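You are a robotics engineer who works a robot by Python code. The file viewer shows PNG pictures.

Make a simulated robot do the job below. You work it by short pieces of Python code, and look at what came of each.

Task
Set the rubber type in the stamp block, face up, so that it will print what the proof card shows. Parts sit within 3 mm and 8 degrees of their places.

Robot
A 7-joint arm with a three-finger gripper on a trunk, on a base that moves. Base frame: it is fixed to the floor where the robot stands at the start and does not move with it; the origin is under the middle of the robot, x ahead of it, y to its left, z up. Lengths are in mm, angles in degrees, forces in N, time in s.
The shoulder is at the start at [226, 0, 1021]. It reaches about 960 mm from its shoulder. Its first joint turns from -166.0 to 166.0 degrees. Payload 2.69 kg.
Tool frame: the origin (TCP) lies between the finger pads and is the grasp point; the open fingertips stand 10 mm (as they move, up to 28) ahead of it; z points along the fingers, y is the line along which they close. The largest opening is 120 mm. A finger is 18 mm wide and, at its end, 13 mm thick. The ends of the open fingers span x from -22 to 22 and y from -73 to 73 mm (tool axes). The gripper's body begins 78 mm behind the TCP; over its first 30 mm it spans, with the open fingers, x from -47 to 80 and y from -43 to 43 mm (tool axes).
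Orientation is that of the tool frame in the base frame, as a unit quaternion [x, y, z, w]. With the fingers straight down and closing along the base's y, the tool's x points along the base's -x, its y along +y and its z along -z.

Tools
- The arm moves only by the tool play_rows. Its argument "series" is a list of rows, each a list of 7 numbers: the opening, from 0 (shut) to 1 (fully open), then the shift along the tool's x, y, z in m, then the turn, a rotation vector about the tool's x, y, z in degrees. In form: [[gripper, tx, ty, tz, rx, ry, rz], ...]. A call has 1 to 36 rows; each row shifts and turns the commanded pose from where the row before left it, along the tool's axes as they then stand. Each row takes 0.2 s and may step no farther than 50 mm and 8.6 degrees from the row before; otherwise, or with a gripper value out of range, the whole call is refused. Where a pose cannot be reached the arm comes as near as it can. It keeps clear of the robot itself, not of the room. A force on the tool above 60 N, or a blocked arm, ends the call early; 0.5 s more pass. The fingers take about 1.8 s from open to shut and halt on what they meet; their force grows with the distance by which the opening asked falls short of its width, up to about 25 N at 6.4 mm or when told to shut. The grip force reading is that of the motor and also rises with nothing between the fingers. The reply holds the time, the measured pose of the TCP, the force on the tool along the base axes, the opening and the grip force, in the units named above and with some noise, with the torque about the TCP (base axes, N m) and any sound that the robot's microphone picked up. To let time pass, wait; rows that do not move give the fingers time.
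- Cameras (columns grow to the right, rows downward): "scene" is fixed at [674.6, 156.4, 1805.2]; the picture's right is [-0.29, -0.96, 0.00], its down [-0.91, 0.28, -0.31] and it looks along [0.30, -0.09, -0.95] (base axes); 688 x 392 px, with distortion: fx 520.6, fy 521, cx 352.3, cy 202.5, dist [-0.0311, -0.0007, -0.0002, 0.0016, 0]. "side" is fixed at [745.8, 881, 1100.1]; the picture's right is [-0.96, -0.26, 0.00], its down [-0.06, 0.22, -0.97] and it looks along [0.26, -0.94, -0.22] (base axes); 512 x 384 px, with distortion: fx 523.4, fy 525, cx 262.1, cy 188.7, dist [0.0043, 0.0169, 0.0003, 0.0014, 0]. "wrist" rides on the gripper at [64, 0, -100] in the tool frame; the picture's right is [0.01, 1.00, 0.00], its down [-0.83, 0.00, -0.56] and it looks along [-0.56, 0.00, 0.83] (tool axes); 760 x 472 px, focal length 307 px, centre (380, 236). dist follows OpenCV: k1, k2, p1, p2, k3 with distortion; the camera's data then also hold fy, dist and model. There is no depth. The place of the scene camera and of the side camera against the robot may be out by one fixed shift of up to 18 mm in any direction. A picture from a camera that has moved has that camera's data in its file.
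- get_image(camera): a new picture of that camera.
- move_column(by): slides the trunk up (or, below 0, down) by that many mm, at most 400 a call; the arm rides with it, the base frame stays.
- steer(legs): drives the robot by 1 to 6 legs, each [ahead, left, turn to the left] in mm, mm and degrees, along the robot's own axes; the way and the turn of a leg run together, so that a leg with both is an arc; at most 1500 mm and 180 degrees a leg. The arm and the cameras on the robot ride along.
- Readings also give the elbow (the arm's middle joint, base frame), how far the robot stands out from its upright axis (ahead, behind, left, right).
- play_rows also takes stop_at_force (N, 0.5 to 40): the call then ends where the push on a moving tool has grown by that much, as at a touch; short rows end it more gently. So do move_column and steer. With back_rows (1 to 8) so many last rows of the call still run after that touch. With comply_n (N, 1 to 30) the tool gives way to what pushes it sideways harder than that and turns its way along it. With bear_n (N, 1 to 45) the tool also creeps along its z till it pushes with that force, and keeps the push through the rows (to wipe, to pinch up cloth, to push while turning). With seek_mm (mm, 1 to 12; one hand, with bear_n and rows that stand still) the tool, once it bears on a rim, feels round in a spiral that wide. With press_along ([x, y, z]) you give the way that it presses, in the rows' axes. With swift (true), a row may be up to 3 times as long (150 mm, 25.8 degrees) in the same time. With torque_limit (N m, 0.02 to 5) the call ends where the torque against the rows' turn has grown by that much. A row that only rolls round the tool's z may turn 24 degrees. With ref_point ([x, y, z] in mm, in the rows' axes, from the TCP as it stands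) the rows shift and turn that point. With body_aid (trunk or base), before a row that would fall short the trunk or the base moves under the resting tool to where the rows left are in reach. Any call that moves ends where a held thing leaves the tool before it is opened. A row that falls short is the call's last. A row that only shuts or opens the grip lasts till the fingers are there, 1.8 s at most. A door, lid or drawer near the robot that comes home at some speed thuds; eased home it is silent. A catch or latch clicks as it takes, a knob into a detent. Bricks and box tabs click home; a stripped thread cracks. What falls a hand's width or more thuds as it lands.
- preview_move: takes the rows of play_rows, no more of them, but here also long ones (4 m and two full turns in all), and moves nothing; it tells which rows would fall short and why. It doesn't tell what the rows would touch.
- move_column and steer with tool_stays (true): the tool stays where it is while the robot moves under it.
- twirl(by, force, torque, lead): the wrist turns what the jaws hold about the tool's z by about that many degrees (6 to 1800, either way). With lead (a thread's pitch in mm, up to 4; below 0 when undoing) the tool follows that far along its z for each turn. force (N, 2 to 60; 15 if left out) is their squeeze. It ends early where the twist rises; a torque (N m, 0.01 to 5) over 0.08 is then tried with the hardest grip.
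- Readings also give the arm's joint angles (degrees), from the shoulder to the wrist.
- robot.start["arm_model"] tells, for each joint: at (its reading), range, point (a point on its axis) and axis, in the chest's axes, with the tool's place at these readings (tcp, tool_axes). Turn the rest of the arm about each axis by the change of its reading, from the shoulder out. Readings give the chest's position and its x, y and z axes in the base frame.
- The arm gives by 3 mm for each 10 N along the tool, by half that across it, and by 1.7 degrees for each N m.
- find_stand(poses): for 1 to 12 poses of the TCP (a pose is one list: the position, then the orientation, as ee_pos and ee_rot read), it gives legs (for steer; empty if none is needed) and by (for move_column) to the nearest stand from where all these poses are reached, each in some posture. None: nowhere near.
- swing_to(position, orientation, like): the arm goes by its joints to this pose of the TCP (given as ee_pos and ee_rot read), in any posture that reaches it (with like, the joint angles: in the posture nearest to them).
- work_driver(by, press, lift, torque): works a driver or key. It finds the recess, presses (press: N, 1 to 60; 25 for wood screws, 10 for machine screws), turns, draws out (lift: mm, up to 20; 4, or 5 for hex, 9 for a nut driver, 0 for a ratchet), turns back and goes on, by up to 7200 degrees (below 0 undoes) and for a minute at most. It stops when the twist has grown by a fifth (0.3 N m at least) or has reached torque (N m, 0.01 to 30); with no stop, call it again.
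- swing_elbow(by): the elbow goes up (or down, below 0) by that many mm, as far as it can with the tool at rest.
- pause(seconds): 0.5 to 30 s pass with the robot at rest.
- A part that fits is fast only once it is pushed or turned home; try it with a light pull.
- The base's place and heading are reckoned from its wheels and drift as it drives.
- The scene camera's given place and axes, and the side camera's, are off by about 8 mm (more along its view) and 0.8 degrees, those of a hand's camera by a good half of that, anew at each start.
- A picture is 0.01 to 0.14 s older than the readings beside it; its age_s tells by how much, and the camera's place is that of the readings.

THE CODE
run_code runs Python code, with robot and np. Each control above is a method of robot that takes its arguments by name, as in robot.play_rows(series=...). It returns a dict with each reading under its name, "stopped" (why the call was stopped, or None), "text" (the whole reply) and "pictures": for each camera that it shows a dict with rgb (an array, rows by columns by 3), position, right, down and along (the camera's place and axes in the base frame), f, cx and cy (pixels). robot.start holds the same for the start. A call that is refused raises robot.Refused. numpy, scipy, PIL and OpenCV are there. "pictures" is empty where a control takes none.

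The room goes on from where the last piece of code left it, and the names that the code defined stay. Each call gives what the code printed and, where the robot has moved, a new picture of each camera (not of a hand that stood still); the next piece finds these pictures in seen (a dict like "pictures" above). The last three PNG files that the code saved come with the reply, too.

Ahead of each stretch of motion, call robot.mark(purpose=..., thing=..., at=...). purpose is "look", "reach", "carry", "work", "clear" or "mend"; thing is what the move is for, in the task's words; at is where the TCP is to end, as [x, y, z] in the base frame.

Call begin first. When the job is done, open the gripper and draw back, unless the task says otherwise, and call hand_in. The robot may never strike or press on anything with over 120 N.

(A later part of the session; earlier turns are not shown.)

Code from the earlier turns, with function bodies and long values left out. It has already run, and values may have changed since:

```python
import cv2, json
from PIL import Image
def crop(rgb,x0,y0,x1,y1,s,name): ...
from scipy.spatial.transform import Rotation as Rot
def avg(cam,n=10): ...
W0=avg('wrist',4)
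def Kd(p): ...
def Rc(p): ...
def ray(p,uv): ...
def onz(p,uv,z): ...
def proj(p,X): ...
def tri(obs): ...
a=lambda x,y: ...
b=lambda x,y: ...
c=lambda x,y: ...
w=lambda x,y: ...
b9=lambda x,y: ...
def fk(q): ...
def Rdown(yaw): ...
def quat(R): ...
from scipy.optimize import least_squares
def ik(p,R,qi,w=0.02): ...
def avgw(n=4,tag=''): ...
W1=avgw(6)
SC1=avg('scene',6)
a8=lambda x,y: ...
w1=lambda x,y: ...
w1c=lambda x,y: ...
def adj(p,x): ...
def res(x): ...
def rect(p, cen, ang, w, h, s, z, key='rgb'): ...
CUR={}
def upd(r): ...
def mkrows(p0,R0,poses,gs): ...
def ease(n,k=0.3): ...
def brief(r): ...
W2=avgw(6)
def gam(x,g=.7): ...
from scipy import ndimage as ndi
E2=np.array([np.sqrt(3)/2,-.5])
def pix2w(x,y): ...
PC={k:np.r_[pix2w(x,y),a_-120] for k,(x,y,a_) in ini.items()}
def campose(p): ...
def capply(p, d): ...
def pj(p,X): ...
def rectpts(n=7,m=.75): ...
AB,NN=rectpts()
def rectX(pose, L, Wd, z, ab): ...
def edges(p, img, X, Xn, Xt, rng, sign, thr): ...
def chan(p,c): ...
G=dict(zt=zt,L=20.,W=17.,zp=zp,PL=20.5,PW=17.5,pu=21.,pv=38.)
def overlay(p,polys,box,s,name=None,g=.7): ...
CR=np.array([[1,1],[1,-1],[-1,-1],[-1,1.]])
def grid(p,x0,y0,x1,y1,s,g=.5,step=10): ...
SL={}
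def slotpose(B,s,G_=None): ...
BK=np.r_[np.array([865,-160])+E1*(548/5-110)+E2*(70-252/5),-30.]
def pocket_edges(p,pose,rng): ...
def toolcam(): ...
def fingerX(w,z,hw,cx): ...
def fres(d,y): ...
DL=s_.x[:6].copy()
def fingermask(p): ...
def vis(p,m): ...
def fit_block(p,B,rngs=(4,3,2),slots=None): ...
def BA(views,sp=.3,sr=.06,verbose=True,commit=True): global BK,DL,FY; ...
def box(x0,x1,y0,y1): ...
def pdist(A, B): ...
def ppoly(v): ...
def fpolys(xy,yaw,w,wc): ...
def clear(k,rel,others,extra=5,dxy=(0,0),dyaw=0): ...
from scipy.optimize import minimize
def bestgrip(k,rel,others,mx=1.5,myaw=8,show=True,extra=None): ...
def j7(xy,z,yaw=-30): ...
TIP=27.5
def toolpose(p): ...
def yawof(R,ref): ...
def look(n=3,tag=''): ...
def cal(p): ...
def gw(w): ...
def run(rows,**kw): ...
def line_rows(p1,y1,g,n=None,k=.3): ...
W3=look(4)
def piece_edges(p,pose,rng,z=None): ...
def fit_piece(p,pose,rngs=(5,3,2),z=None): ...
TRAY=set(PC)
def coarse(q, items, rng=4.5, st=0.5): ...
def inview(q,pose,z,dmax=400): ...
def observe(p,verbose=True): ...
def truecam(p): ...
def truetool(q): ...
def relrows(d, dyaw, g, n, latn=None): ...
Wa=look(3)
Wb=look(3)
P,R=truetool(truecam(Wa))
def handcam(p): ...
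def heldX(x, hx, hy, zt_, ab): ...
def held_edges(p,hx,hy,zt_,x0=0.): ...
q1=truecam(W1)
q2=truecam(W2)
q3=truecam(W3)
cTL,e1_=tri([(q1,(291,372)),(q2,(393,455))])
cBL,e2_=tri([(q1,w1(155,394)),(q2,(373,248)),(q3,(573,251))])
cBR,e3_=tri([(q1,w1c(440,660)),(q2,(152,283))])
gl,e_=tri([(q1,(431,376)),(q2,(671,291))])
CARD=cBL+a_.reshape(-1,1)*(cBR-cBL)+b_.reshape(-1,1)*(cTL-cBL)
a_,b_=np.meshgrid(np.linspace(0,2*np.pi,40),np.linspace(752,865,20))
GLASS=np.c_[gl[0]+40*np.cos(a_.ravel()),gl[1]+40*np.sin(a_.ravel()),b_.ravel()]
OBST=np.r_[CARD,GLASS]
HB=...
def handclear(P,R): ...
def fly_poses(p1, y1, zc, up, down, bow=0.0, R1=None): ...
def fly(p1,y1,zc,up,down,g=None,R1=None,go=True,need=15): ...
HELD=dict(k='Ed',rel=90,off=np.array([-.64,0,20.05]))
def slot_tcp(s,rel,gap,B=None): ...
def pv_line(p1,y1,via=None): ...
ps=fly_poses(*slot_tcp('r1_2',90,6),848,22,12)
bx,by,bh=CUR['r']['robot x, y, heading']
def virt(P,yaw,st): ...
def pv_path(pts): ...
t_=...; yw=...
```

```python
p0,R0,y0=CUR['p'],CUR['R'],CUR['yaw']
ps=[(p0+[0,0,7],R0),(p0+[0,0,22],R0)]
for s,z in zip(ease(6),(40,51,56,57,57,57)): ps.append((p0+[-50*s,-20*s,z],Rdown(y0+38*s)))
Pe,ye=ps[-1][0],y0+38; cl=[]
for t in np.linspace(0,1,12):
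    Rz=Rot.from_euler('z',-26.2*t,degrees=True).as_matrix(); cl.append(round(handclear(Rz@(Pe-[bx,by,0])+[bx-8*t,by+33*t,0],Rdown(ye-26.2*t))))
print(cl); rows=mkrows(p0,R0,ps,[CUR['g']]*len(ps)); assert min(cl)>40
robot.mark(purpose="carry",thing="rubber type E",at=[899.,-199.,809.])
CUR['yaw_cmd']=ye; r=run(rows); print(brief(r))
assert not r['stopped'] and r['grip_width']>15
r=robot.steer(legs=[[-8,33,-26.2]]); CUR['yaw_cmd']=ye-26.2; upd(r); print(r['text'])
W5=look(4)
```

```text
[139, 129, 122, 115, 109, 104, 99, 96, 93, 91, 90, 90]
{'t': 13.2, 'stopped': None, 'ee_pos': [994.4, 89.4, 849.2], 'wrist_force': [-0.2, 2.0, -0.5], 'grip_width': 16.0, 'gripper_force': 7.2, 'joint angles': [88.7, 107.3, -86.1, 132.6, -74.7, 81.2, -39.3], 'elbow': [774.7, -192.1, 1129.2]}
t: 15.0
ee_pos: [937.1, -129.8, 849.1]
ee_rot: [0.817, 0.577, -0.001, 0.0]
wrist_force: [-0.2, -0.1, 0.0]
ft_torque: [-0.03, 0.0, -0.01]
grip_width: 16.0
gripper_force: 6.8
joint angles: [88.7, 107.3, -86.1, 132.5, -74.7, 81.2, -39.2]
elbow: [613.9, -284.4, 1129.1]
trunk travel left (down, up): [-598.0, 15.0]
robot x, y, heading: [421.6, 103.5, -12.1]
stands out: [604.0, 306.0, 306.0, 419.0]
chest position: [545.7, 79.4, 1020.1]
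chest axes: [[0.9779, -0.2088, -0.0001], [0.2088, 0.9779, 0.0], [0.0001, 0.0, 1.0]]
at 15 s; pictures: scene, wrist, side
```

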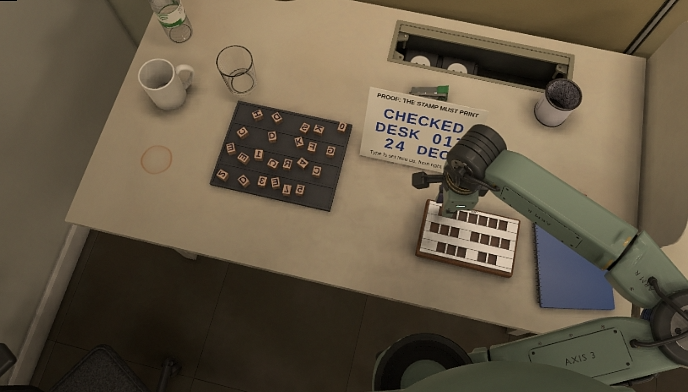

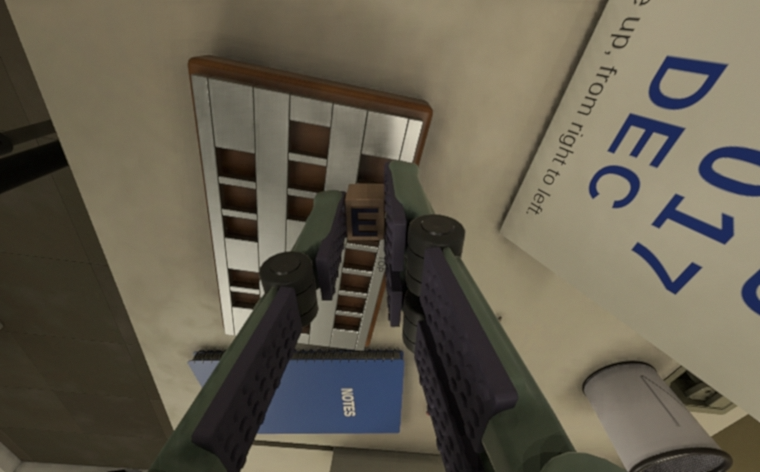

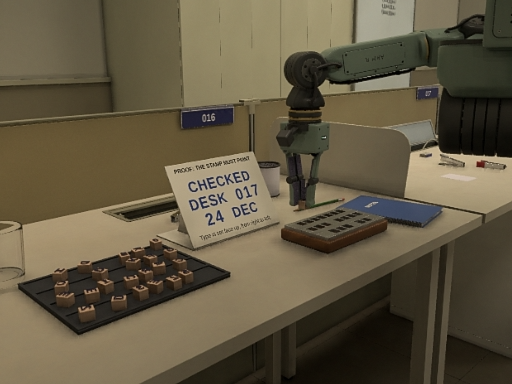

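```python
PLACED={}
def boxpts(pose,L,Wd,z0,z1): return np.r_[rectX(pose,L,Wd,z0,CR),rectX(pose,L,Wd,z1,CR)]
def occl(q,p,held=True):
    m=fingermask(p)
    if held and HELD:
        hx,hy=(10,8) if HELD['rel']%180 else (8,10); o=HELD['off']
        X=np.array([[o[0]+sx*(hx+1),sy*(hy+1),o[2]+zz] for sx in(-1,1) for sy in(-1,1) for zz in(-2,17)])
        cv2.fillConvexPoly(m,cv2.convexHull(pj(capply(toolcam(),DL),X).astype(np.int32)),1)
    for s in PLACED:
        cv2.fillConvexPoly(m,cv2.convexHull(pj(q,boxpts(slotpose(BK,s),22.5,18.5,G['zp']-.5,G['zp']+G['h']-G['d']+1)).astype(np.int32)),1)
    return cv2.dilate(m,np.ones((5,5),np.uint8))
def wadj(q,x,piv):
    Rm=Rot.from_rotvec(np.radians(x[3:6])).as_matrix(); o=dict(q); o['position']=piv+Rm@(q['position']-piv)+x[:3]
    for k in('right','down','along'): o[k]=Rm@q[k]
    return o
ABP,NNP=rectpts(25,.95); G['QL']=112.;G['QW']=187.
def plate_edges(q,rng):
    L,Wd=G['QL'],G['QW']; sc_=np.array([2/L,2/Wd]); z=G['zp']
    X=rectX(BK,L,Wd,z,ABP); m,n,ok,inn,out,off=edges(q,chan(q,2),X,rectX(BK,L,Wd,z,ABP+NNP*sc_),rectX(BK,L,Wd,z,ABP+NNP[:,::-1]*sc_),rng,-1,4)
    return m,n,ok&vis(q,m)&(inn>1.3*out)&((X-q['position'])@q['along']>30)
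OFFS=np.zeros(6)
def locblock(p,crng=4.5,held=True,plate=True,show=None):
    q=cal(p); P0=truetool(q)[0]; q=wadj(q,OFFS,np.r_[BK[:2],800.]); P0=truetool(q)[0]
    q['fm']=occl(q,p,held); free=[s for s in SL if s not in PLACED and (np.r_[slotpose(BK,s)[:2],G['zp']]-q['position'])@q['along']>40]
    its=[(slotpose(BK,s),G['PL'],G['PW'],G['zp'],1,1) for s in free]+[(BK,G['QL'],G['QW'],G['zp'],2,-1)]*2
    sh=coarse(q,its,crng); x=np.r_[-sh,0,0,0,0]
    for rng in(4,2.5,2):
        c_=wadj(q,x,P0); c_['fm']=occl(c_,p,held); ob={}
        for s in free:
            m,n,ok=pocket_edges(c_,slotpose(BK,s),rng); ok&=vis(c_,m)
            if ok.sum()>=4: ob[s]=(m,n,ok)
        pe=plate_edges(c_,rng)
        def f(x):
            c2=wadj(q,x,P0); o=[(np.sum((pj(c2,rectX(slotpose(BK,s),G['PL'],G['PW'],G['zp'],AB))-m)*n,1)-G['bias'])[ok] for s,(m,n,ok) in ob.items()]
            if plate: m,n,ok=pe; o.append((np.sum((pj(c2,rectX(BK,G['QL'],G['QW'],G['zp'],ABP))-m)*n,1)+G['bias'])[ok])
            return np.r_[np.concatenate(o),x[2]/1.*.5,x[3:5]/.15*.5]
        s_=least_squares(f,x,loss='soft_l1',f_scale=.4); x=s_.x
    c_=wadj(q,x,P0); c_['fm']=occl(c_,p,held); p['bobs']=ob; p['pobs']=pe; p.setdefault('obs',{}); p['true']=c_
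    sd=np.sqrt(np.diag(np.linalg.inv(s_.jac.T@s_.jac)))*.5
    P,R=truetool(c_); print('block fit: corr',x,'sd',sd[:3],'n',len(s_.fun),'rms %.2f'%np.sqrt(np.mean(s_.fun[:-3]**2)))
    CUR['p'],CUR['R']=P,R; CUR['yaw']=yawof(R,CUR['yaw_cmd'])
    if show:
        pol=[(rectX(slotpose(BK,s),G['PL'],G['PW'],G['zp'],CR),(0,255,0)) for s in free]+[(rectX(BK,G['QL'],G['QW'],G['zp'],CR),(255,255,0))]
        overlay(c_,pol,show[0],show[1],show[2],.6)
    return c_,P,R
c5,P,R=locblock(W5,9,plate=False,show=((170,40,450,360),4,'a.png')); print(P,CUR['yaw'],R[:,2]*57.3,CUR['r']['ee_pos'],toolpose(W5)[0])
m,n,ok=plate_edges(c5,5); X=onz(c5,m,G['zp'])[:,:2]-BK[:2]; th=np.radians(BK[2]); ab_=X@np.array([[np.cos(th),-np.sin(th)],[np.sin(th),np.cos(th)]])
for i in range(4): sl=slice(25*i,25*i+25); print(i,ab_[sl][ok[sl]][:,i//2])
```

```text
block fit: corr [ 0.19  2.51 -0.2   0.03 -0.18  0.28] sd [0.14 0.11 0.23] n 256 rms 0.20
[ 937.06 -126.75  848.55] -19.310200237419167 [  0.25   0.05 -57.3 ] [937.1, -129.8, 849.1] [ 936.86 -129.27  848.76]
0 [56.11 56.2  56.18 56.16 56.27 56.25 56.2  56.15 56.17 55.9  55.94]
1 [-55.6  -55.61 -55.65 -55.65 -55.67 -55.68 -55.67 -55.63 -55.69 -55.69 -55.63 -55.72 -55.61 -55.66 -55.69 -55.67 -55.66 -55.65 -55.67 -55.73]
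2 [93.73 93.68 93.68 93.77 93.85 93.85 93.75 93.75 93.78 93.86 93.74 93.69 93.77 93.79 93.78 93.67 93.75 93.73 93.82 93.65 93.77 93.8  93.83 93.79 93.83]
3 [-94.56 -94.68 -94.92 -94.88 -94.96 -94.95 -94.81]
at 15 s; pictures: a.png
```

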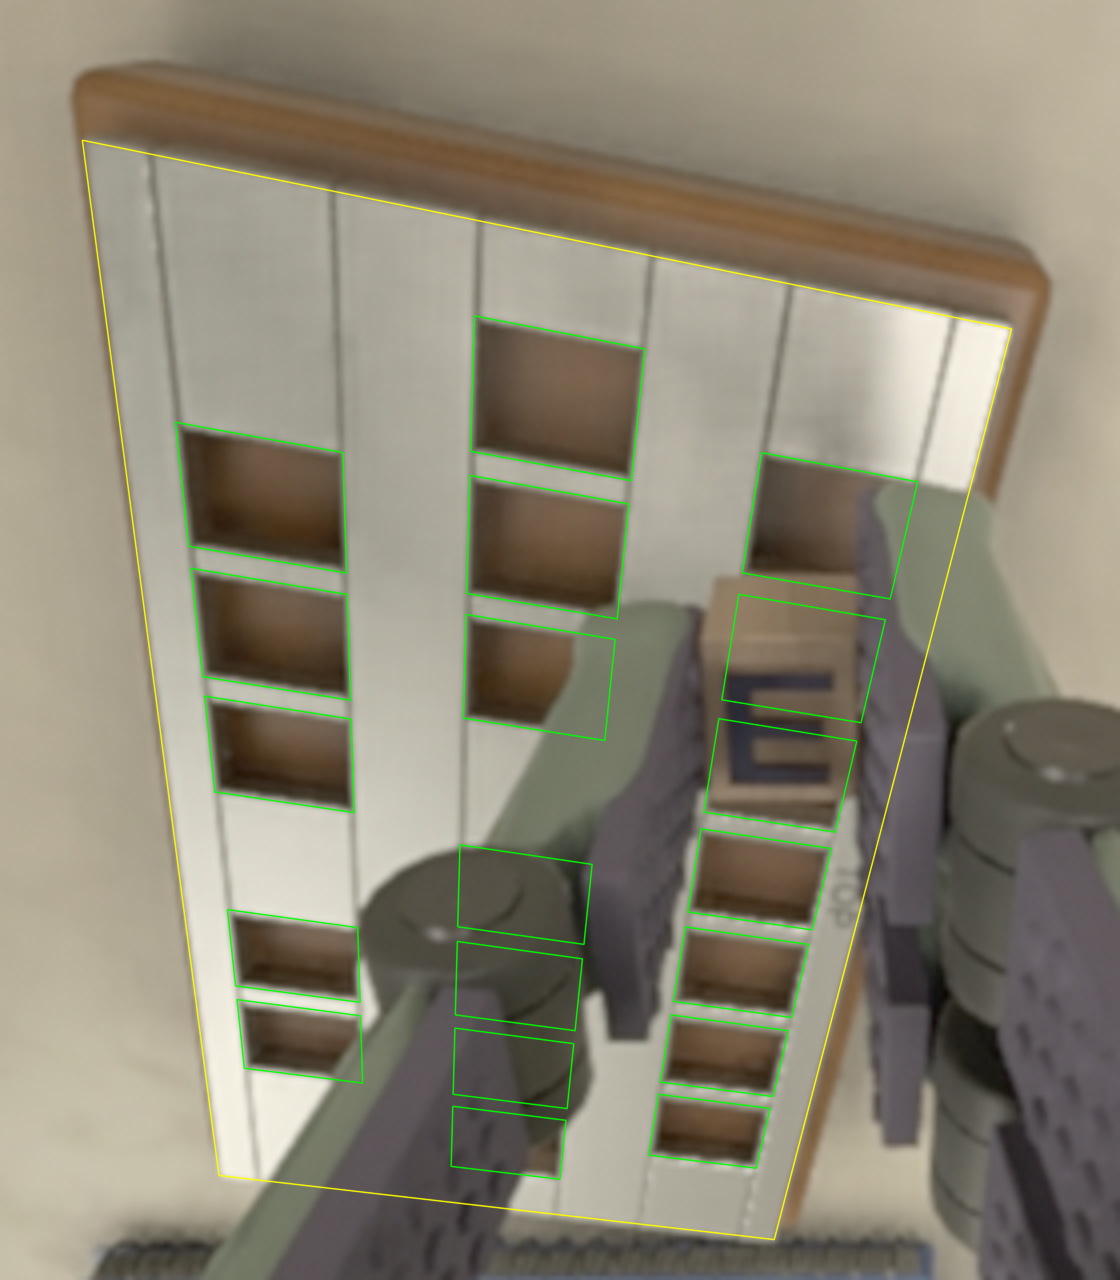

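```python
G['QL']=111.25;G['QW']=187.1
def fit_held(p,zs=.3):
    hx,hy=(G['L']/2,G['W']/2) if HELD['rel']%180 else (G['W']/2,G['L']/2)
    c_=handcam(p); t=np.linspace(-.7,.7,9); o=np.ones(9); z0=HELD['z0']; x=np.array([HELD['off'][0],HELD['off'][2],0,0.])
    rgb=p['rgbf']; chroma=np.asarray(rgb[...,0]-rgb[...,2],np.float32)
    E_=[(np.c_[o,t,0*o],[1,0,0]),(np.c_[-o,t,0*o],[-1,0,0]),(np.c_[o,t,G['h']*o],[0,0,1])]
    XX=lambda x,ab:heldX([x[0],0,x[2],x[3]],hx,hy,x[1],ab)
    for rng in(3.5,2.5):
        ob=[]
        for j,(ab,nrm) in enumerate(E_):
            X=XX(x,ab); best=None
            for sg in((-1,) if j==0 else(-1,1)):
                m,n,ok,inn,ou,off=edges(c_,chan(p,0),X,X+nrm,X+[0,1,0],rng,sg,1.2); st=np.median(np.abs(inn-ou)*ok)
                if best is None or st>best[0]: best=(st,m,n,ok,sg,np.median(np.abs(inn-ou)/np.maximum(inn,ou)))
            st,m,n,ok,sg,con=best; ob.append((ab,m,n,ok&(st>6),-sg*G['bias']*min(1,con/.6)))
        f=lambda x:np.r_[np.concatenate([(np.sum((pj(c_,XX(x,ab))-m)*n,1)+b_)[ok]/3 for ab,m,n,ok,b_ in ob])/.2,(x[1]-z0)/zs,x[2]/.7,x[3]/1.]
        s_=least_squares(f,x,loss='soft_l1'); x=s_.x
    rs=[(round(float(np.mean((np.sum((pj(c_,XX(x,ab))-m)*n,1)+b_)[ok])),2),int(ok.sum())) if ok.any() else None for ab,m,n,ok,b_ in ob]
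    print('held x,z,tilt,turn',x,'edge resid',rs)
    HELD['off']=np.array([x[0],0,x[1]]); HELD['fit']=x; HELD['foot']=XX(x,np.array([[0,0,G['h']]]))[0]; HELD['hxy']=(hx,hy)
    return x
HELD['z0']=20.05
fit_held(Wb); fit_held(W5)
t_,yw=slot_tcp('r1_2',90,5); p0,R0,y0=CUR['p'],CUR['R'],CUR['yaw']
n=13; ss=ease(n); zz=np.r_[np.zeros(6),ease(7)]; ss=np.r_[ease(n-1),1]; E0=Rot.from_matrix(R0@Rdown(y0).T).as_rotvec()
ps=[(np.r_[p0[:2]+(t_-p0)[:2]*s,p0[2]+(t_[2]-p0[2])*z],Rot.from_rotvec(E0*(1-s)).as_matrix()@Rdown(y0+(yw-y0)*s)) for s,z in zip(ss,zz)]
rows=mkrows(p0,R0,ps,[CUR['g']]*n); pv=robot.preview_move(series=rows)['text']; print(pv,min(handclear(*x) for x in ps),np.abs(rows).max(0))
assert pv.startswith('every')
CUR['yaw_cmd']=yw; r=run(rows); print(brief(r))
W6=look(4); fit_held(W6)
def slot_err(s):
    P,R=CUR['p'],CUR['R']; sp=slotpose(BK,s); foot=P+R@HELD['foot']; d=np.r_[sp[:2],G['zp']]-foot
    dy=(sp[2]+HELD['rel']-(CUR['yaw']-HELD['fit'][3]*0)+180)%360-180
    dt=Rdown(CUR['yaw']).T@d; print('to pocket (tool x,y,down)',dt,'turn %.2f'%dy,'lean',R[:2,2]*57.3); return d,dy
c6,P,R=locblock(W6,show=((200,20,560,300),4,'a.png')); slot_err('r1_2'); print(P-t_)
```

```text
held x,z,tilt,turn [-4.12 26.89 -0.6   0.35] edge resid [(0.04, 9), (0.42, 9), (0.37, 9)]
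held x,z,tilt,turn [  1.48  20.25 -10.79   0.35] edge resid [None, (0.19, 9), (0.2, 8)]
every row is in reach 81.34114071151593 [0.12 0.01 0.01 0.   0.03 0.01 8.41]
{'t': 17.8, 'stopped': None, 'ee_pos': [899.7, -203.5, 821.2], 'wrist_force': [0.2, -0.7, -0.5], 'grip_width': 16.0, 'gripper_force': 7.5, 'joint angles': [98.8, 96.8, -86.9, 130.0, -83.1, 88.2, -130.5], 'elbow': [548.8, -287.9, 1066.5]}
held x,z,tilt,turn [ 0.6  20.05 -0.   -0.05] edge resid [None, (0.0, 9), None]
block fit: corr [ 2.23  2.53 -2.35  0.03 -0.03  0.31] sd [0.06 0.06 0.07] n 370 rms 0.35
to pocket (tool x,y,down) [1.07 0.51 5.16] turn 0.05 lean [-0.09 -0.28]
[-0.04 -0.36 -0.05]
at 18 s; pictures: scene, wrist, side, a.png
```

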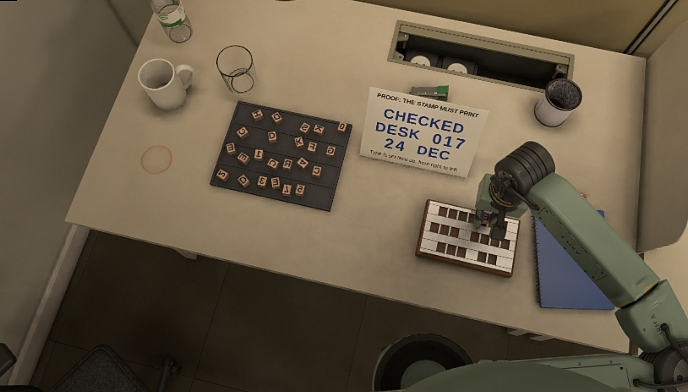

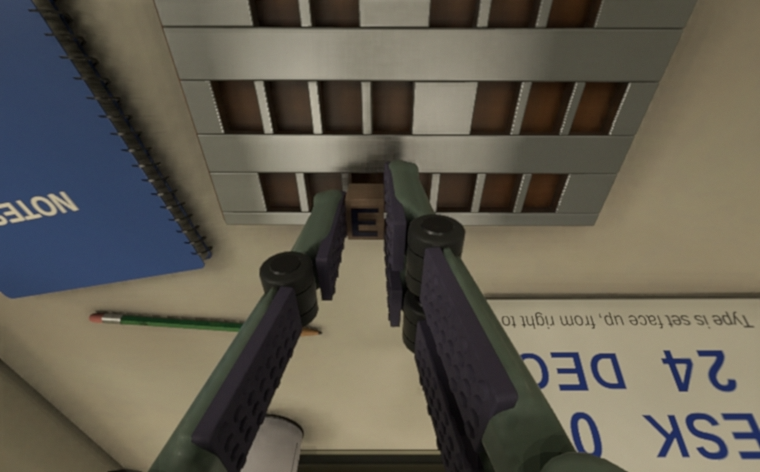

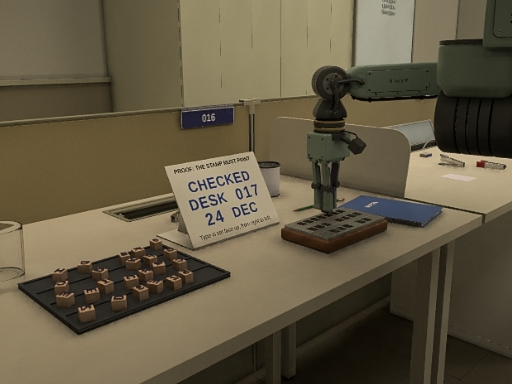

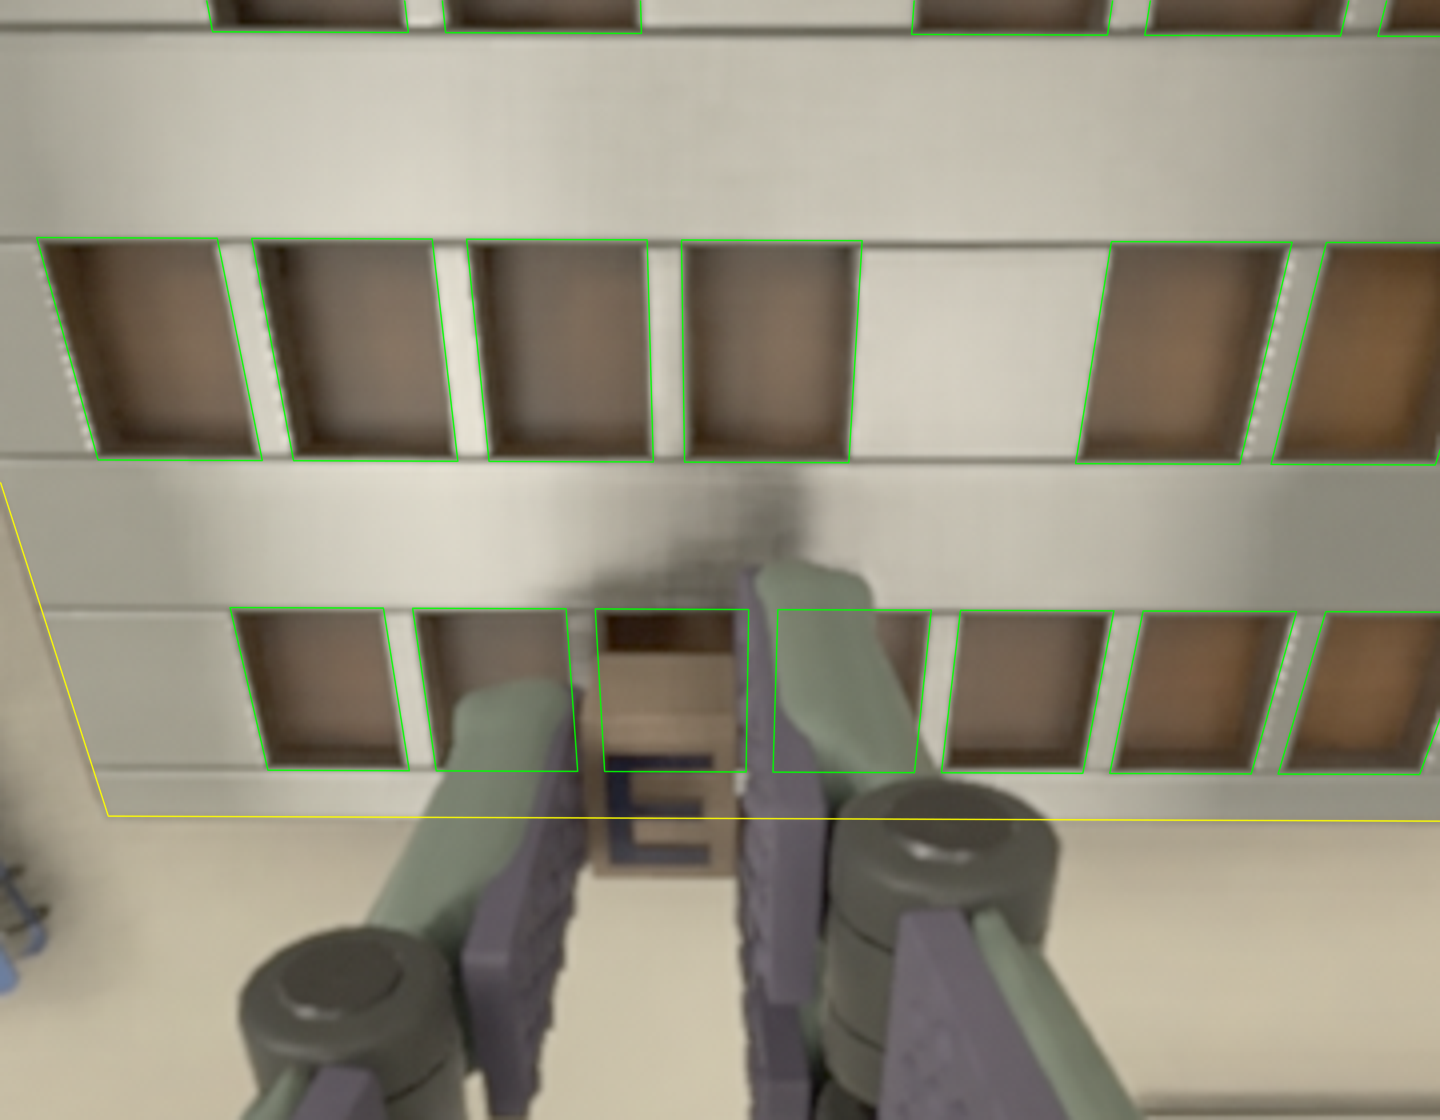

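```python
def fit_held(p,z0,x0,Rtool):
    # at the grasp, while the piece still stands on the dark tray
    hx,hy=(G['L']/2,G['W']/2) if HELD['rel']%180 else (G['W']/2,G['L']/2)
    c_=handcam(p); t=np.linspace(-.7,.7,9); o=np.ones(9); dn=Rtool.T@[0,0,-1.]; tilt=np.degrees(np.arctan2(dn[0],dn[2]))
    E_=[(np.c_[o,t,0*o],[1,0,0],.5),(np.c_[-o,t,0*o],[-1,0,0],1),(np.c_[o,t,G['h']*o],[0,0,1],1)]
    XX=lambda x,ab:heldX([x[0],0,tilt,x[1]],hx,hy,z0,ab); x=np.array([x0,0.])
    for rng in(4,2.5):
        ob=[]
        for ab,nrm,bf in E_:
            X=XX(x,ab); m,n,ok,inn,ou,off=edges(c_,chan(p,0),X,X+nrm,X+[0,1,0],rng,-1,1.2); ob.append((ab,m,n,ok,bf*G['bias']))
        f=lambda x:np.r_[np.concatenate([(np.sum((pj(c_,XX(x,ab))-m)*n,1)+b_)[ok] for ab,m,n,ok,b_ in ob]),.05*x[1]]
        x=least_squares(f,x,loss='soft_l1',f_scale=.4).x
    rs=[(round(float(np.mean((np.sum((pj(c_,XX(x,ab))-m)*n,1)+b_)[ok])),2),int(ok.sum())) if ok.any() else None for ab,m,n,ok,b_ in ob]
    print('held x,turn',x,'z %.2f tilt %.2f'%(z0,tilt),'edge resid',rs)
    HELD.update(off=np.array([x[0],0,z0]),fit=np.array([x[0],z0,tilt,x[1]]),foot=XX(x,np.array([[0,0,G['h']]]))[0],ref=p,hxy=(hx,hy))
def slip(p):
    hx,hy=HELD['hxy']; u=pj(capply(toolcam(),DL),heldX([HELD['off'][0],0,0,0],hx-1,hy-1.2,HELD['off'][2]-.5,CR)); x0,y0=np.ceil(u.min(0)).astype(int)+[1,1]; x1,y1=np.floor(u.max(0)).astype(int)-[0,1]
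    F=lambda p:(lambda g:g-ndi.gaussian_filter(g,3))(ndi.gaussian_filter((p['rgbf'][...,0]-p['rgbf'][...,2])/(p['rgbf'].sum(2)+10),.7))
    A,B_=F(HELD['ref']),F(p); Y,X=np.mgrid[y0:y1,x0:x1]; a_=A[y0:y1,x0:x1].ravel(); a_=(a_-a_.mean())/a_.std()
    def cc(d): b_=ndi.map_coordinates(B_,[Y.ravel()+d[1],X.ravel()+d[0]],order=1); return -np.mean(a_*(b_-b_.mean())/b_.std())
    d=min([(i,j) for i in(-1,0,1) for j in range(-5,6)],key=cc); s_=minimize(cc,np.array(d,float)+.1,method='Nelder-Mead',options=dict(initial_simplex=np.array(d,float)+[[0,0],[.5,0],[0,.5]],xatol=.02))
    print('glyph shift px',s_.x,'match %.2f'%-s_.fun); return s_.x
HELD['off']=np.array([-.64,0,20.05])
fit_held(Wb,20.05,-.64,truetool(truecam(Wa))[1]); slip(W5); slip(W6)
c6,P,R=locblock(W6); d,dy=slot_err('r1_2')
def show_held(p,s,name,box=(320,150,420,255),sc=8):
    c_=p['true']; P,R=truetool(c_); hx,hy=HELD['hxy']; f_=HELD['fit']
    top=heldX([f_[0],0,f_[2],0],hx,hy,f_[1],CR)@R.T+P; bot=heldX([f_[0],0,f_[2],0],hx,hy,f_[1],np.c_[CR,np.full(4,G['h'])])@R.T+P
    sh=bot.copy(); sh[:,2]=G['zp']
    return overlay(c_,[(top,(0,255,255)),(bot,(255,255,0)),(sh,(255,0,0)),(rectX(slotpose(BK,s),G['PL'],G['PW'],G['zp'],CR),(0,255,0))],box,sc,name,.5)
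show_held(W6,'r1_2','a.png');
```

```text
held x,turn [-0.77  0.61] z 20.05 tilt 0.16 edge resid [(-0.47, 9), (0.1, 9), (1.44, 9)]
glyph shift px [-0.03  0.02] match 0.98
glyph shift px [-0.19  0.13] match 0.93
block fit: corr [ 2.23  2.53 -2.35  0.03 -0.03  0.31] sd [0.06 0.06 0.07] n 371 rms 0.35
to pocket (tool x,y,down) [2.4  0.51 5.16] turn 0.05 lean [-0.09 -0.28]
at 18 s; pictures: a.png
```

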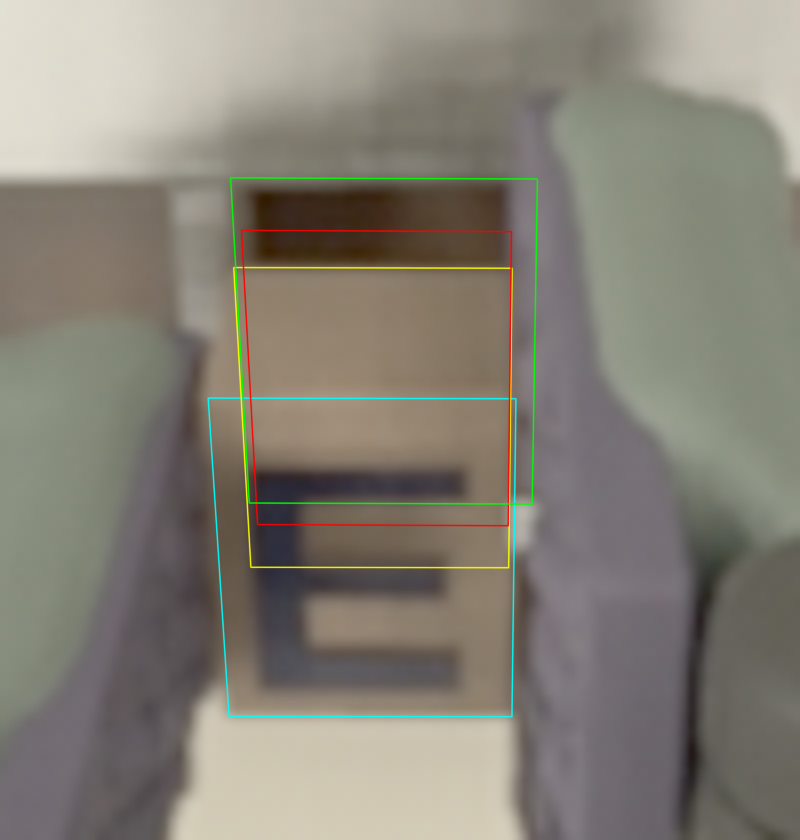

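```python
def nudge(dw,dy,n=3,g=None,latn=None,**kw):
    r=run(relrows(CUR['R'].T@np.array(dw,float),dy,CUR['g'] if g is None else g,n,latn),**kw); CUR['yaw_cmd']+=dy; print(brief(r)); return r
Pp=CUR['p'].copy(); mv=d+[0,0,2.]
r=nudge(mv,0,2)
W7=look(4); c7,P,R=locblock(W7); d,dy=slot_err('r1_2'); print('asked',mv,'got',P-Pp); show_held(W7,'r1_2','a.png');
```

```text
{'t': 18.5, 'stopped': None, 'ee_pos': [898.4, -200.5, 818.6], 'wrist_force': [0.5, -0.1, -0.4], 'grip_width': 16.0, 'gripper_force': 7.2, 'joint angles': [98.9, 96.6, -87.4, 130.6, -83.5, 87.9, -129.9], 'elbow': [547.7, -286.9, 1063.9]}
block fit: corr [ 2.53  3.5  -0.87 -0.07  0.    0.36] sd [0.06 0.06 0.07] n 366 rms 0.35
to pocket (tool x,y,down) [-0.41 -1.26  1.82] turn 0.10 lean [-0.1  -0.32]
asked [-1.82  1.64 -3.16] got [-1.53  2.96 -3.34]
at 19 s; pictures: scene, wrist, side, a.png
```

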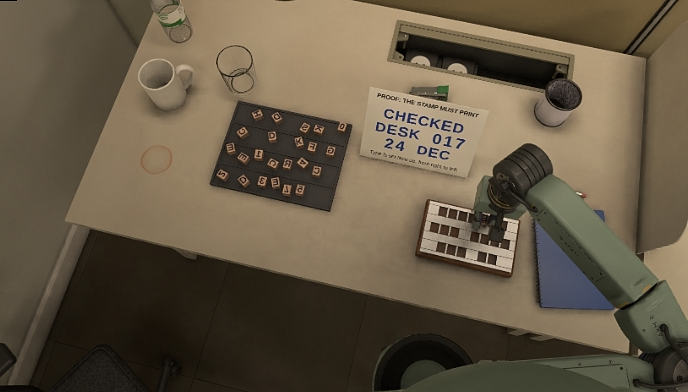

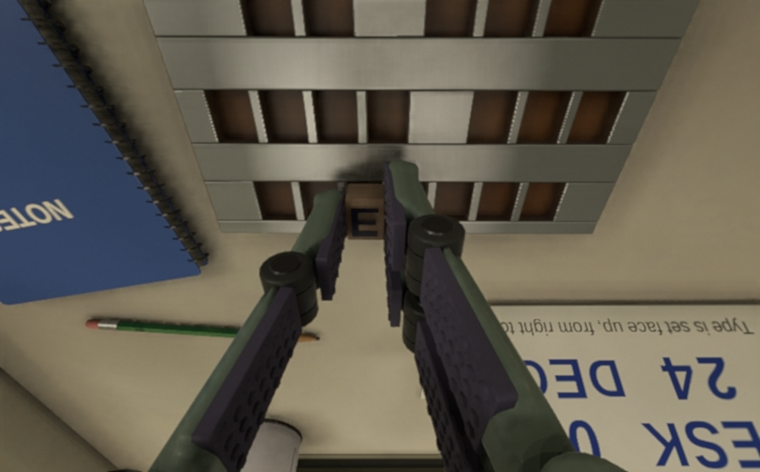

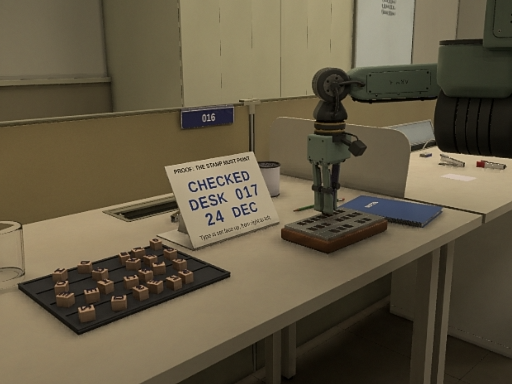

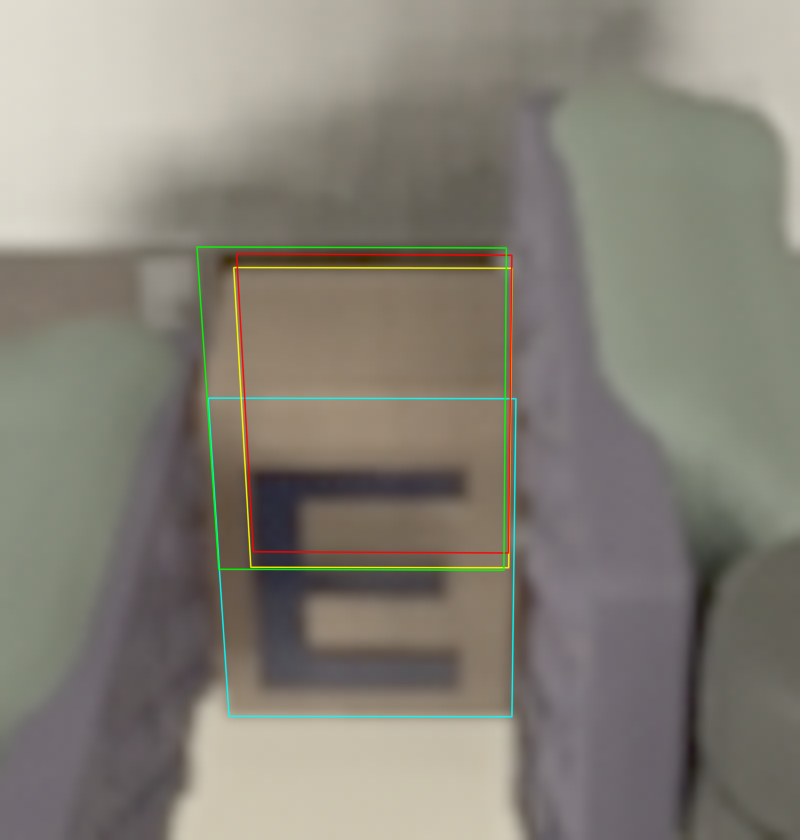

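```python
Pp=CUR['p'].copy()
r=robot.pause(seconds=0.6); upd(r); print(brief(r))
W8=look(4); c8,P,R=locblock(W8); d,dy=slot_err('r1_2'); print('drift',P-Pp)
```

```text
{'t': 19.1, 'stopped': None, 'ee_pos': [898.5, -200.7, 818.8], 'wrist_force': [0.6, -0.2, -0.2], 'grip_width': 16.0, 'gripper_force': 6.9, 'joint angles': [98.9, 96.6, -87.3, 130.6, -83.5, 87.9, -129.9], 'elbow': [550.6, -291.5, 1064.2]}
block fit: corr [ 2.44  3.36 -0.91 -0.02 -0.08  0.35] sd [0.06 0.06 0.07] n 365 rms 0.38
to pocket (tool x,y,down) [-0.21 -1.09  2.  ] turn 0.13 lean [-0.   -0.28]
drift [ 0.03 -0.27  0.18]
at 19 s; pictures: scene, wrist, side
```

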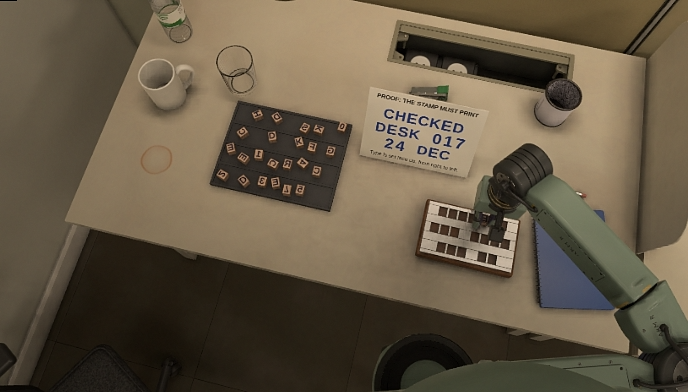

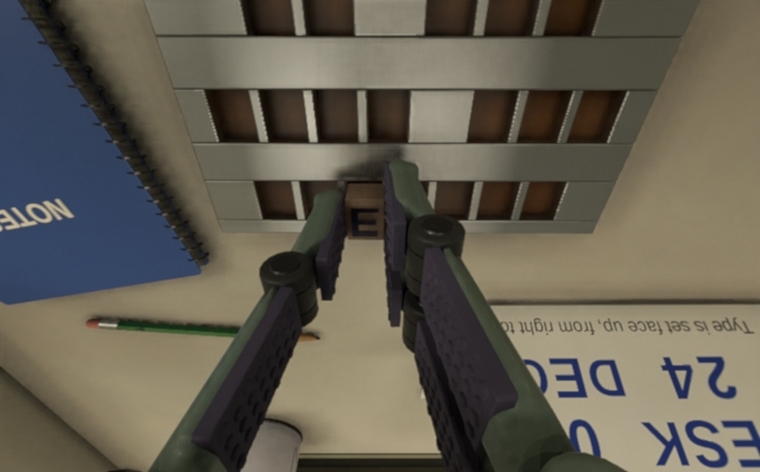

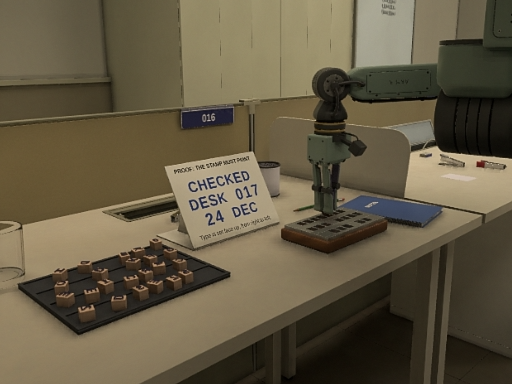

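```python
def still(n,g=None): return [[CUR['g'] if g is None else g,0,0,0,0,0,0]]*n
Pp=CUR['p'].copy(); mv=d+[0,0,1.0]
r=run(relrows(CUR['R'].T@mv,0,CUR['g'],2)+still(2)); print(brief(r))
W9=look(4); c9,P,R=locblock(W9); d,dy=slot_err('r1_2'); print('asked',mv,'got',P-Pp); show_held(W9,'r1_2','a.png')
if np.abs(Rdown(CUR['yaw']).T@d)[:2].max()<.45:
    Pp=CUR['p'].copy()
    r=run(relrows(CUR['R'].T@np.r_[d[:2],d[2]-7.5],0,CUR['g'],6,1),stop_at_force=3); print(r['text'])
    W10=look(4); c10,P,R=locblock(W10); slot_err('r1_2'); slip(W10); show_held(W10,'r1_2','b.png')
```

```text
{'t': 20.0, 'stopped': None, 'ee_pos': [898.9, -202.8, 816.0], 'wrist_force': [-0.8, 0.4, 0.2], 'grip_width': 16.0, 'gripper_force': 7.3, 'joint angles': [99.0, 96.5, -87.5, 130.5, -83.7, 87.9, -130.2], 'elbow': [545.0, -290.6, 1063.6]}
block fit: corr [ 1.85  3.27 -0.87  0.02 -0.04  0.38] sd [0.06 0.06 0.07] n 366 rms 0.33
to pocket (tool x,y,down) [0.16 0.41 0.95] turn 0.13 lean [-0.09 -0.32]
asked [-0.37 -1.05 -1.  ] got [-0.38 -1.46 -1.05]
t: 21.6
ee_pos: [899.7, -202.4, 812.8]
ee_rot: [0.262, 0.965, -0.002, 0.001]
wrist_force: [0.9, -0.4, 0.1]
ft_torque: [-0.01, -0.03, -0.01]
grip_width: 16.0
gripper_force: 7.4
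joint angles: [98.9, 96.2, -88.2, 130.6, -84.4, 87.5, -130.0]
elbow: [546.3, -287.2, 1060.1]
joints allow a turn about the tool's z of: [250.0, -40.0]
trunk travel left (down, up): [-598.0, 15.0]
robot x, y, heading: [421.5, 103.6, -12.1]
stands out: [580.0, 306.0, 306.0, 428.0]
chest position: [545.6, 79.4, 1020.1]
chest axes: [[0.9779, -0.2092, -0.0001], [0.2092, 0.9779, 0.0], [0.0001, 0.0, 1.0]]
stopped in row 6: the force on the tool changed by as much as was asked; the commanded pose now lies on the row's line, as far along as the tool got
block fit: corr [ 2.47  2.51 -1.07 -0.05 -0.11  0.23] sd [0.05 0.05 0.06] n 361 rms 0.38
to pocket (tool x,y,down) [ 0.05 -0.13 -4.35] turn 0.12 lean [ 0.03 -0.32]
glyph shift px [-0.17  0.11] match 0.93
at 22 s; pictures: scene, wrist, side, a.png, b.png
```

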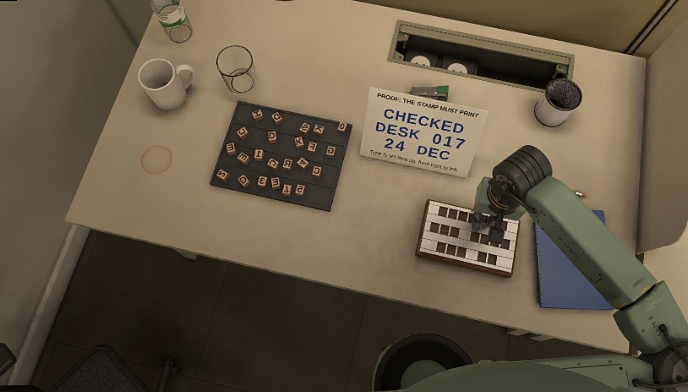

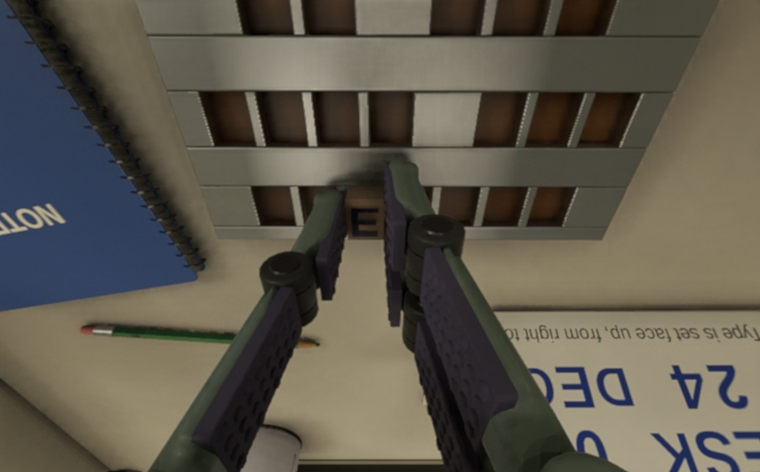

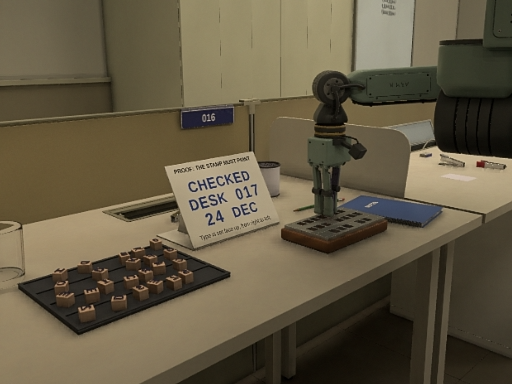

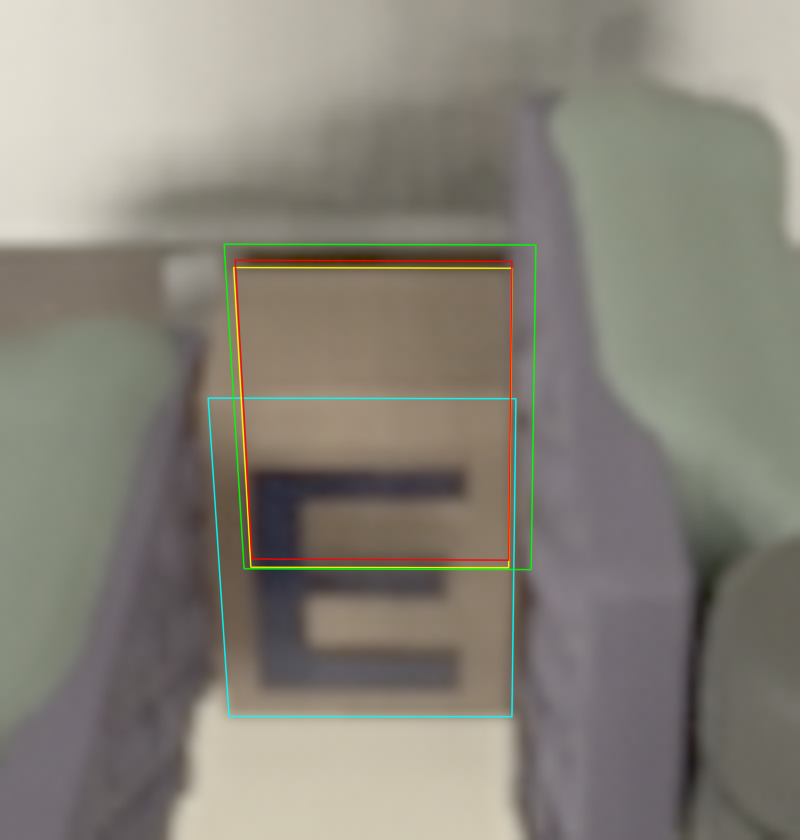

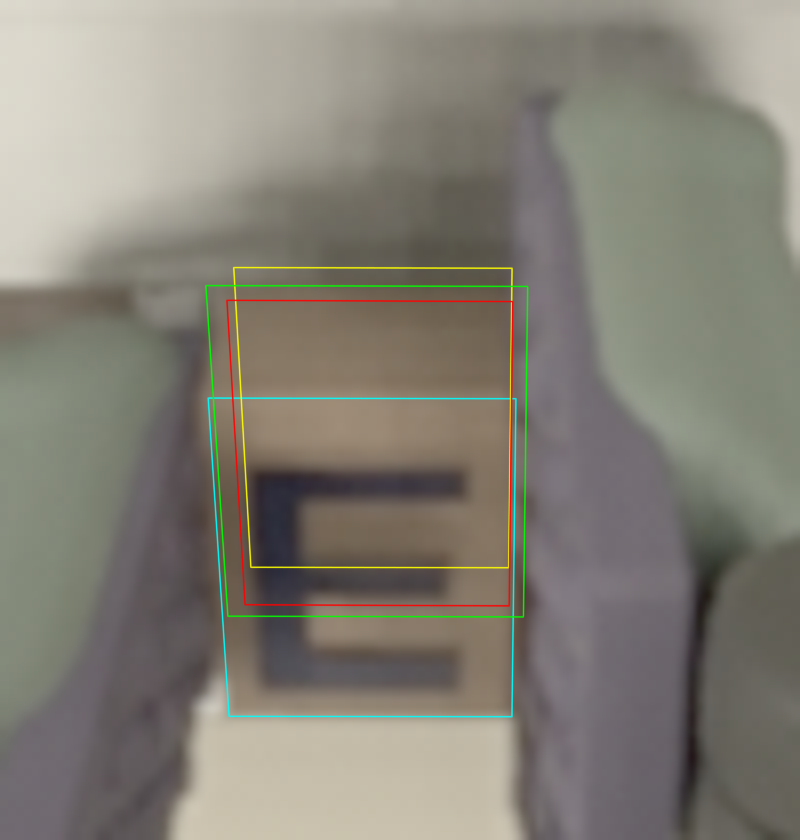

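```python
robot.mark(purpose="clear",thing="rubber type E",at=[float(v) for v in CUR['p']])
r=run(still(2,gw(22))); print(brief(r))
W11=look(4); c11,P,R=locblock(W11); slot_err('r1_2'); slip(W11)
for dd in(4.5,5,5.5,6,7):
    f_=fit_piece(c11|{'fm':np.zeros((472,760),np.uint8)},slotpose(BK,'r1_2'),(3,2),z=G['zp']+16-dd); print(dd,f_[0]-slotpose(BK,'r1_2'),f_[1],f_[2])
show_held(W11,'r1_2','a.png');
```

```text
{'t': 23.1, 'stopped': None, 'ee_pos': [897.8, -201.0, 813.2], 'wrist_force': [0.2, 1.0, 0.0], 'grip_width': 23.0, 'gripper_force': 0.1, 'joint angles': [99.1, 96.3, -88.1, 130.8, -84.3, 87.5, -130.1], 'elbow': [548.5, -287.4, 1058.2]}
block fit: corr [ 1.74  3.46 -0.01  0.03 -0.09  0.17] sd [0.05 0.05 0.07] n 341 rms 0.39
to pocket (tool x,y,down) [-1.01  0.2  -3.33] turn 0.14 lean [ 0.03 -0.32]
glyph shift px [ 1.63 -2.92] match 0.95
4.5 [0. 0. 0.] [0 0 0 0] 9
5 [0. 0. 0.] [0 0 0 0] 9
5.5 [0. 0. 0.] [0 0 0 0] 9
6 [0. 0. 0.] [0 0 0 0] 9
7 [0. 0. 0.] [0 0 0 0] 9
at 23 s; pictures: scene, wrist, side, a.png
```

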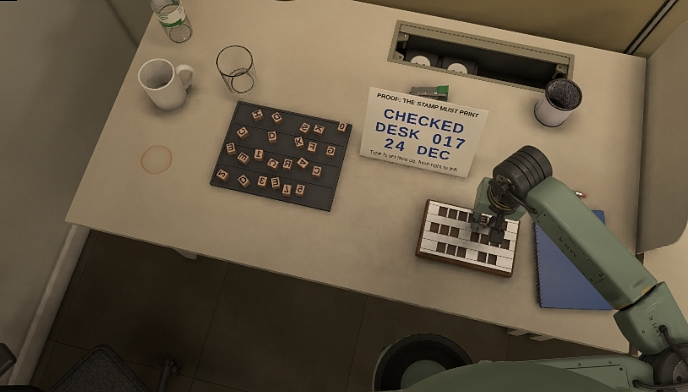

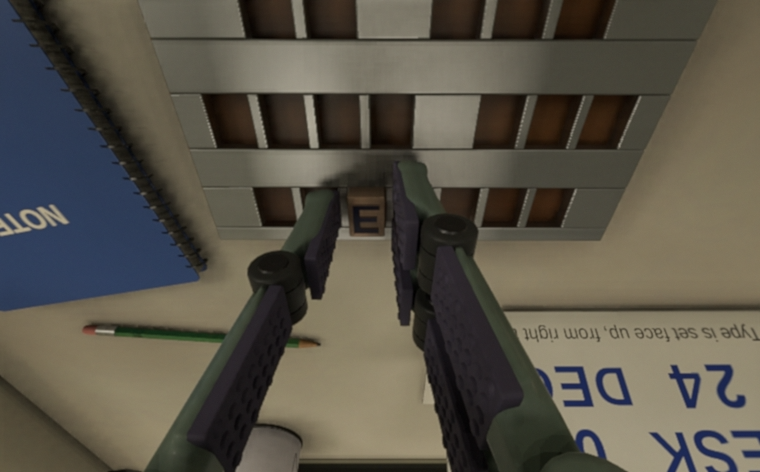

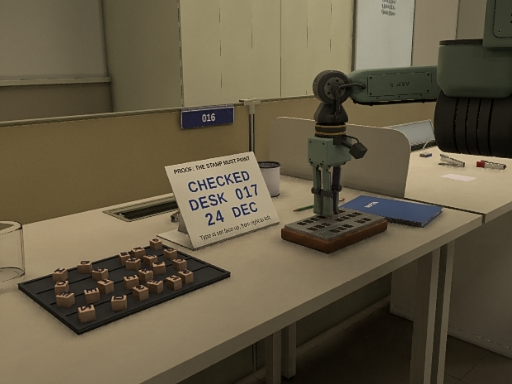

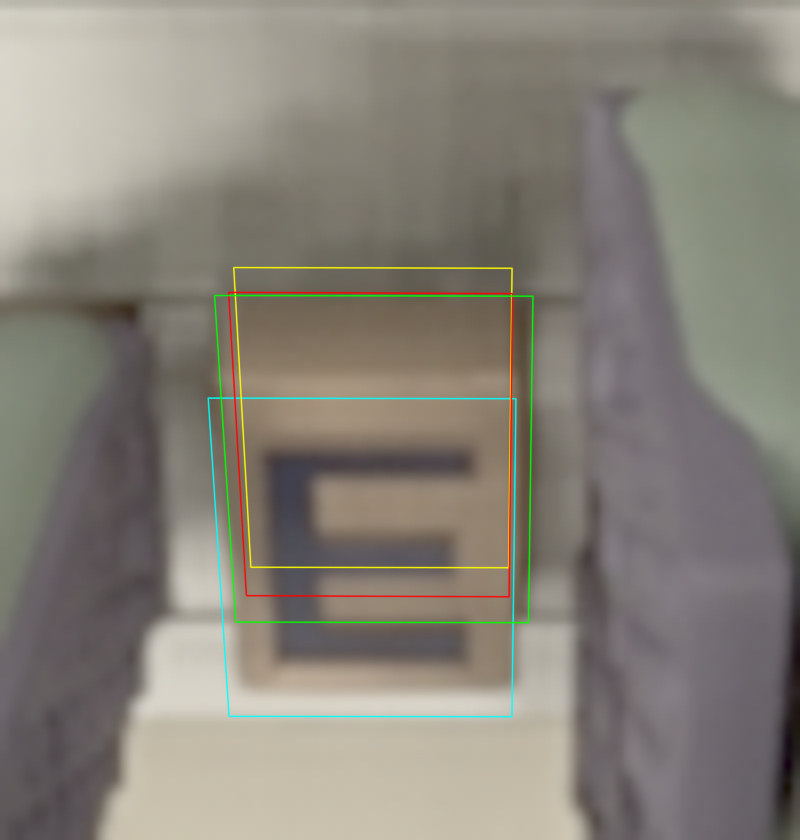

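```python
G['d']=8.; PLACED['r1_2']='Ed'; HELD.clear()
for rel in(90,270): bestgrip('Cb',rel,TRAY,mx=3,extra=7)
for yw in(136,130,124,-44):
    fly(np.r_[PC['Cb'][:2],G['zt']+10+TIP],yw,845,14,10,go=False)
```

```text
Cb 90 [-1.92 -0.5  -0.    3.  ] {'Ec': 2.9, 'own': 3.0}
Cb 270 [3.   0.16 8.   3.  ] {'R': 1.7, 'own': 2.3}
fly rows 19 bow 0 clear 70 max step 39 6.5 every row is in reach
fly rows 19 bow 0 clear 70 max step 39 6.0 every row is in reach
fly rows 19 bow 0 clear 70 max step 39 5.5 every row is in reach
fly rows 20 bow 0 clear 71 max step 37 8.3 every row is in reach
at 23 s; pictures: scene, wrist, side
```

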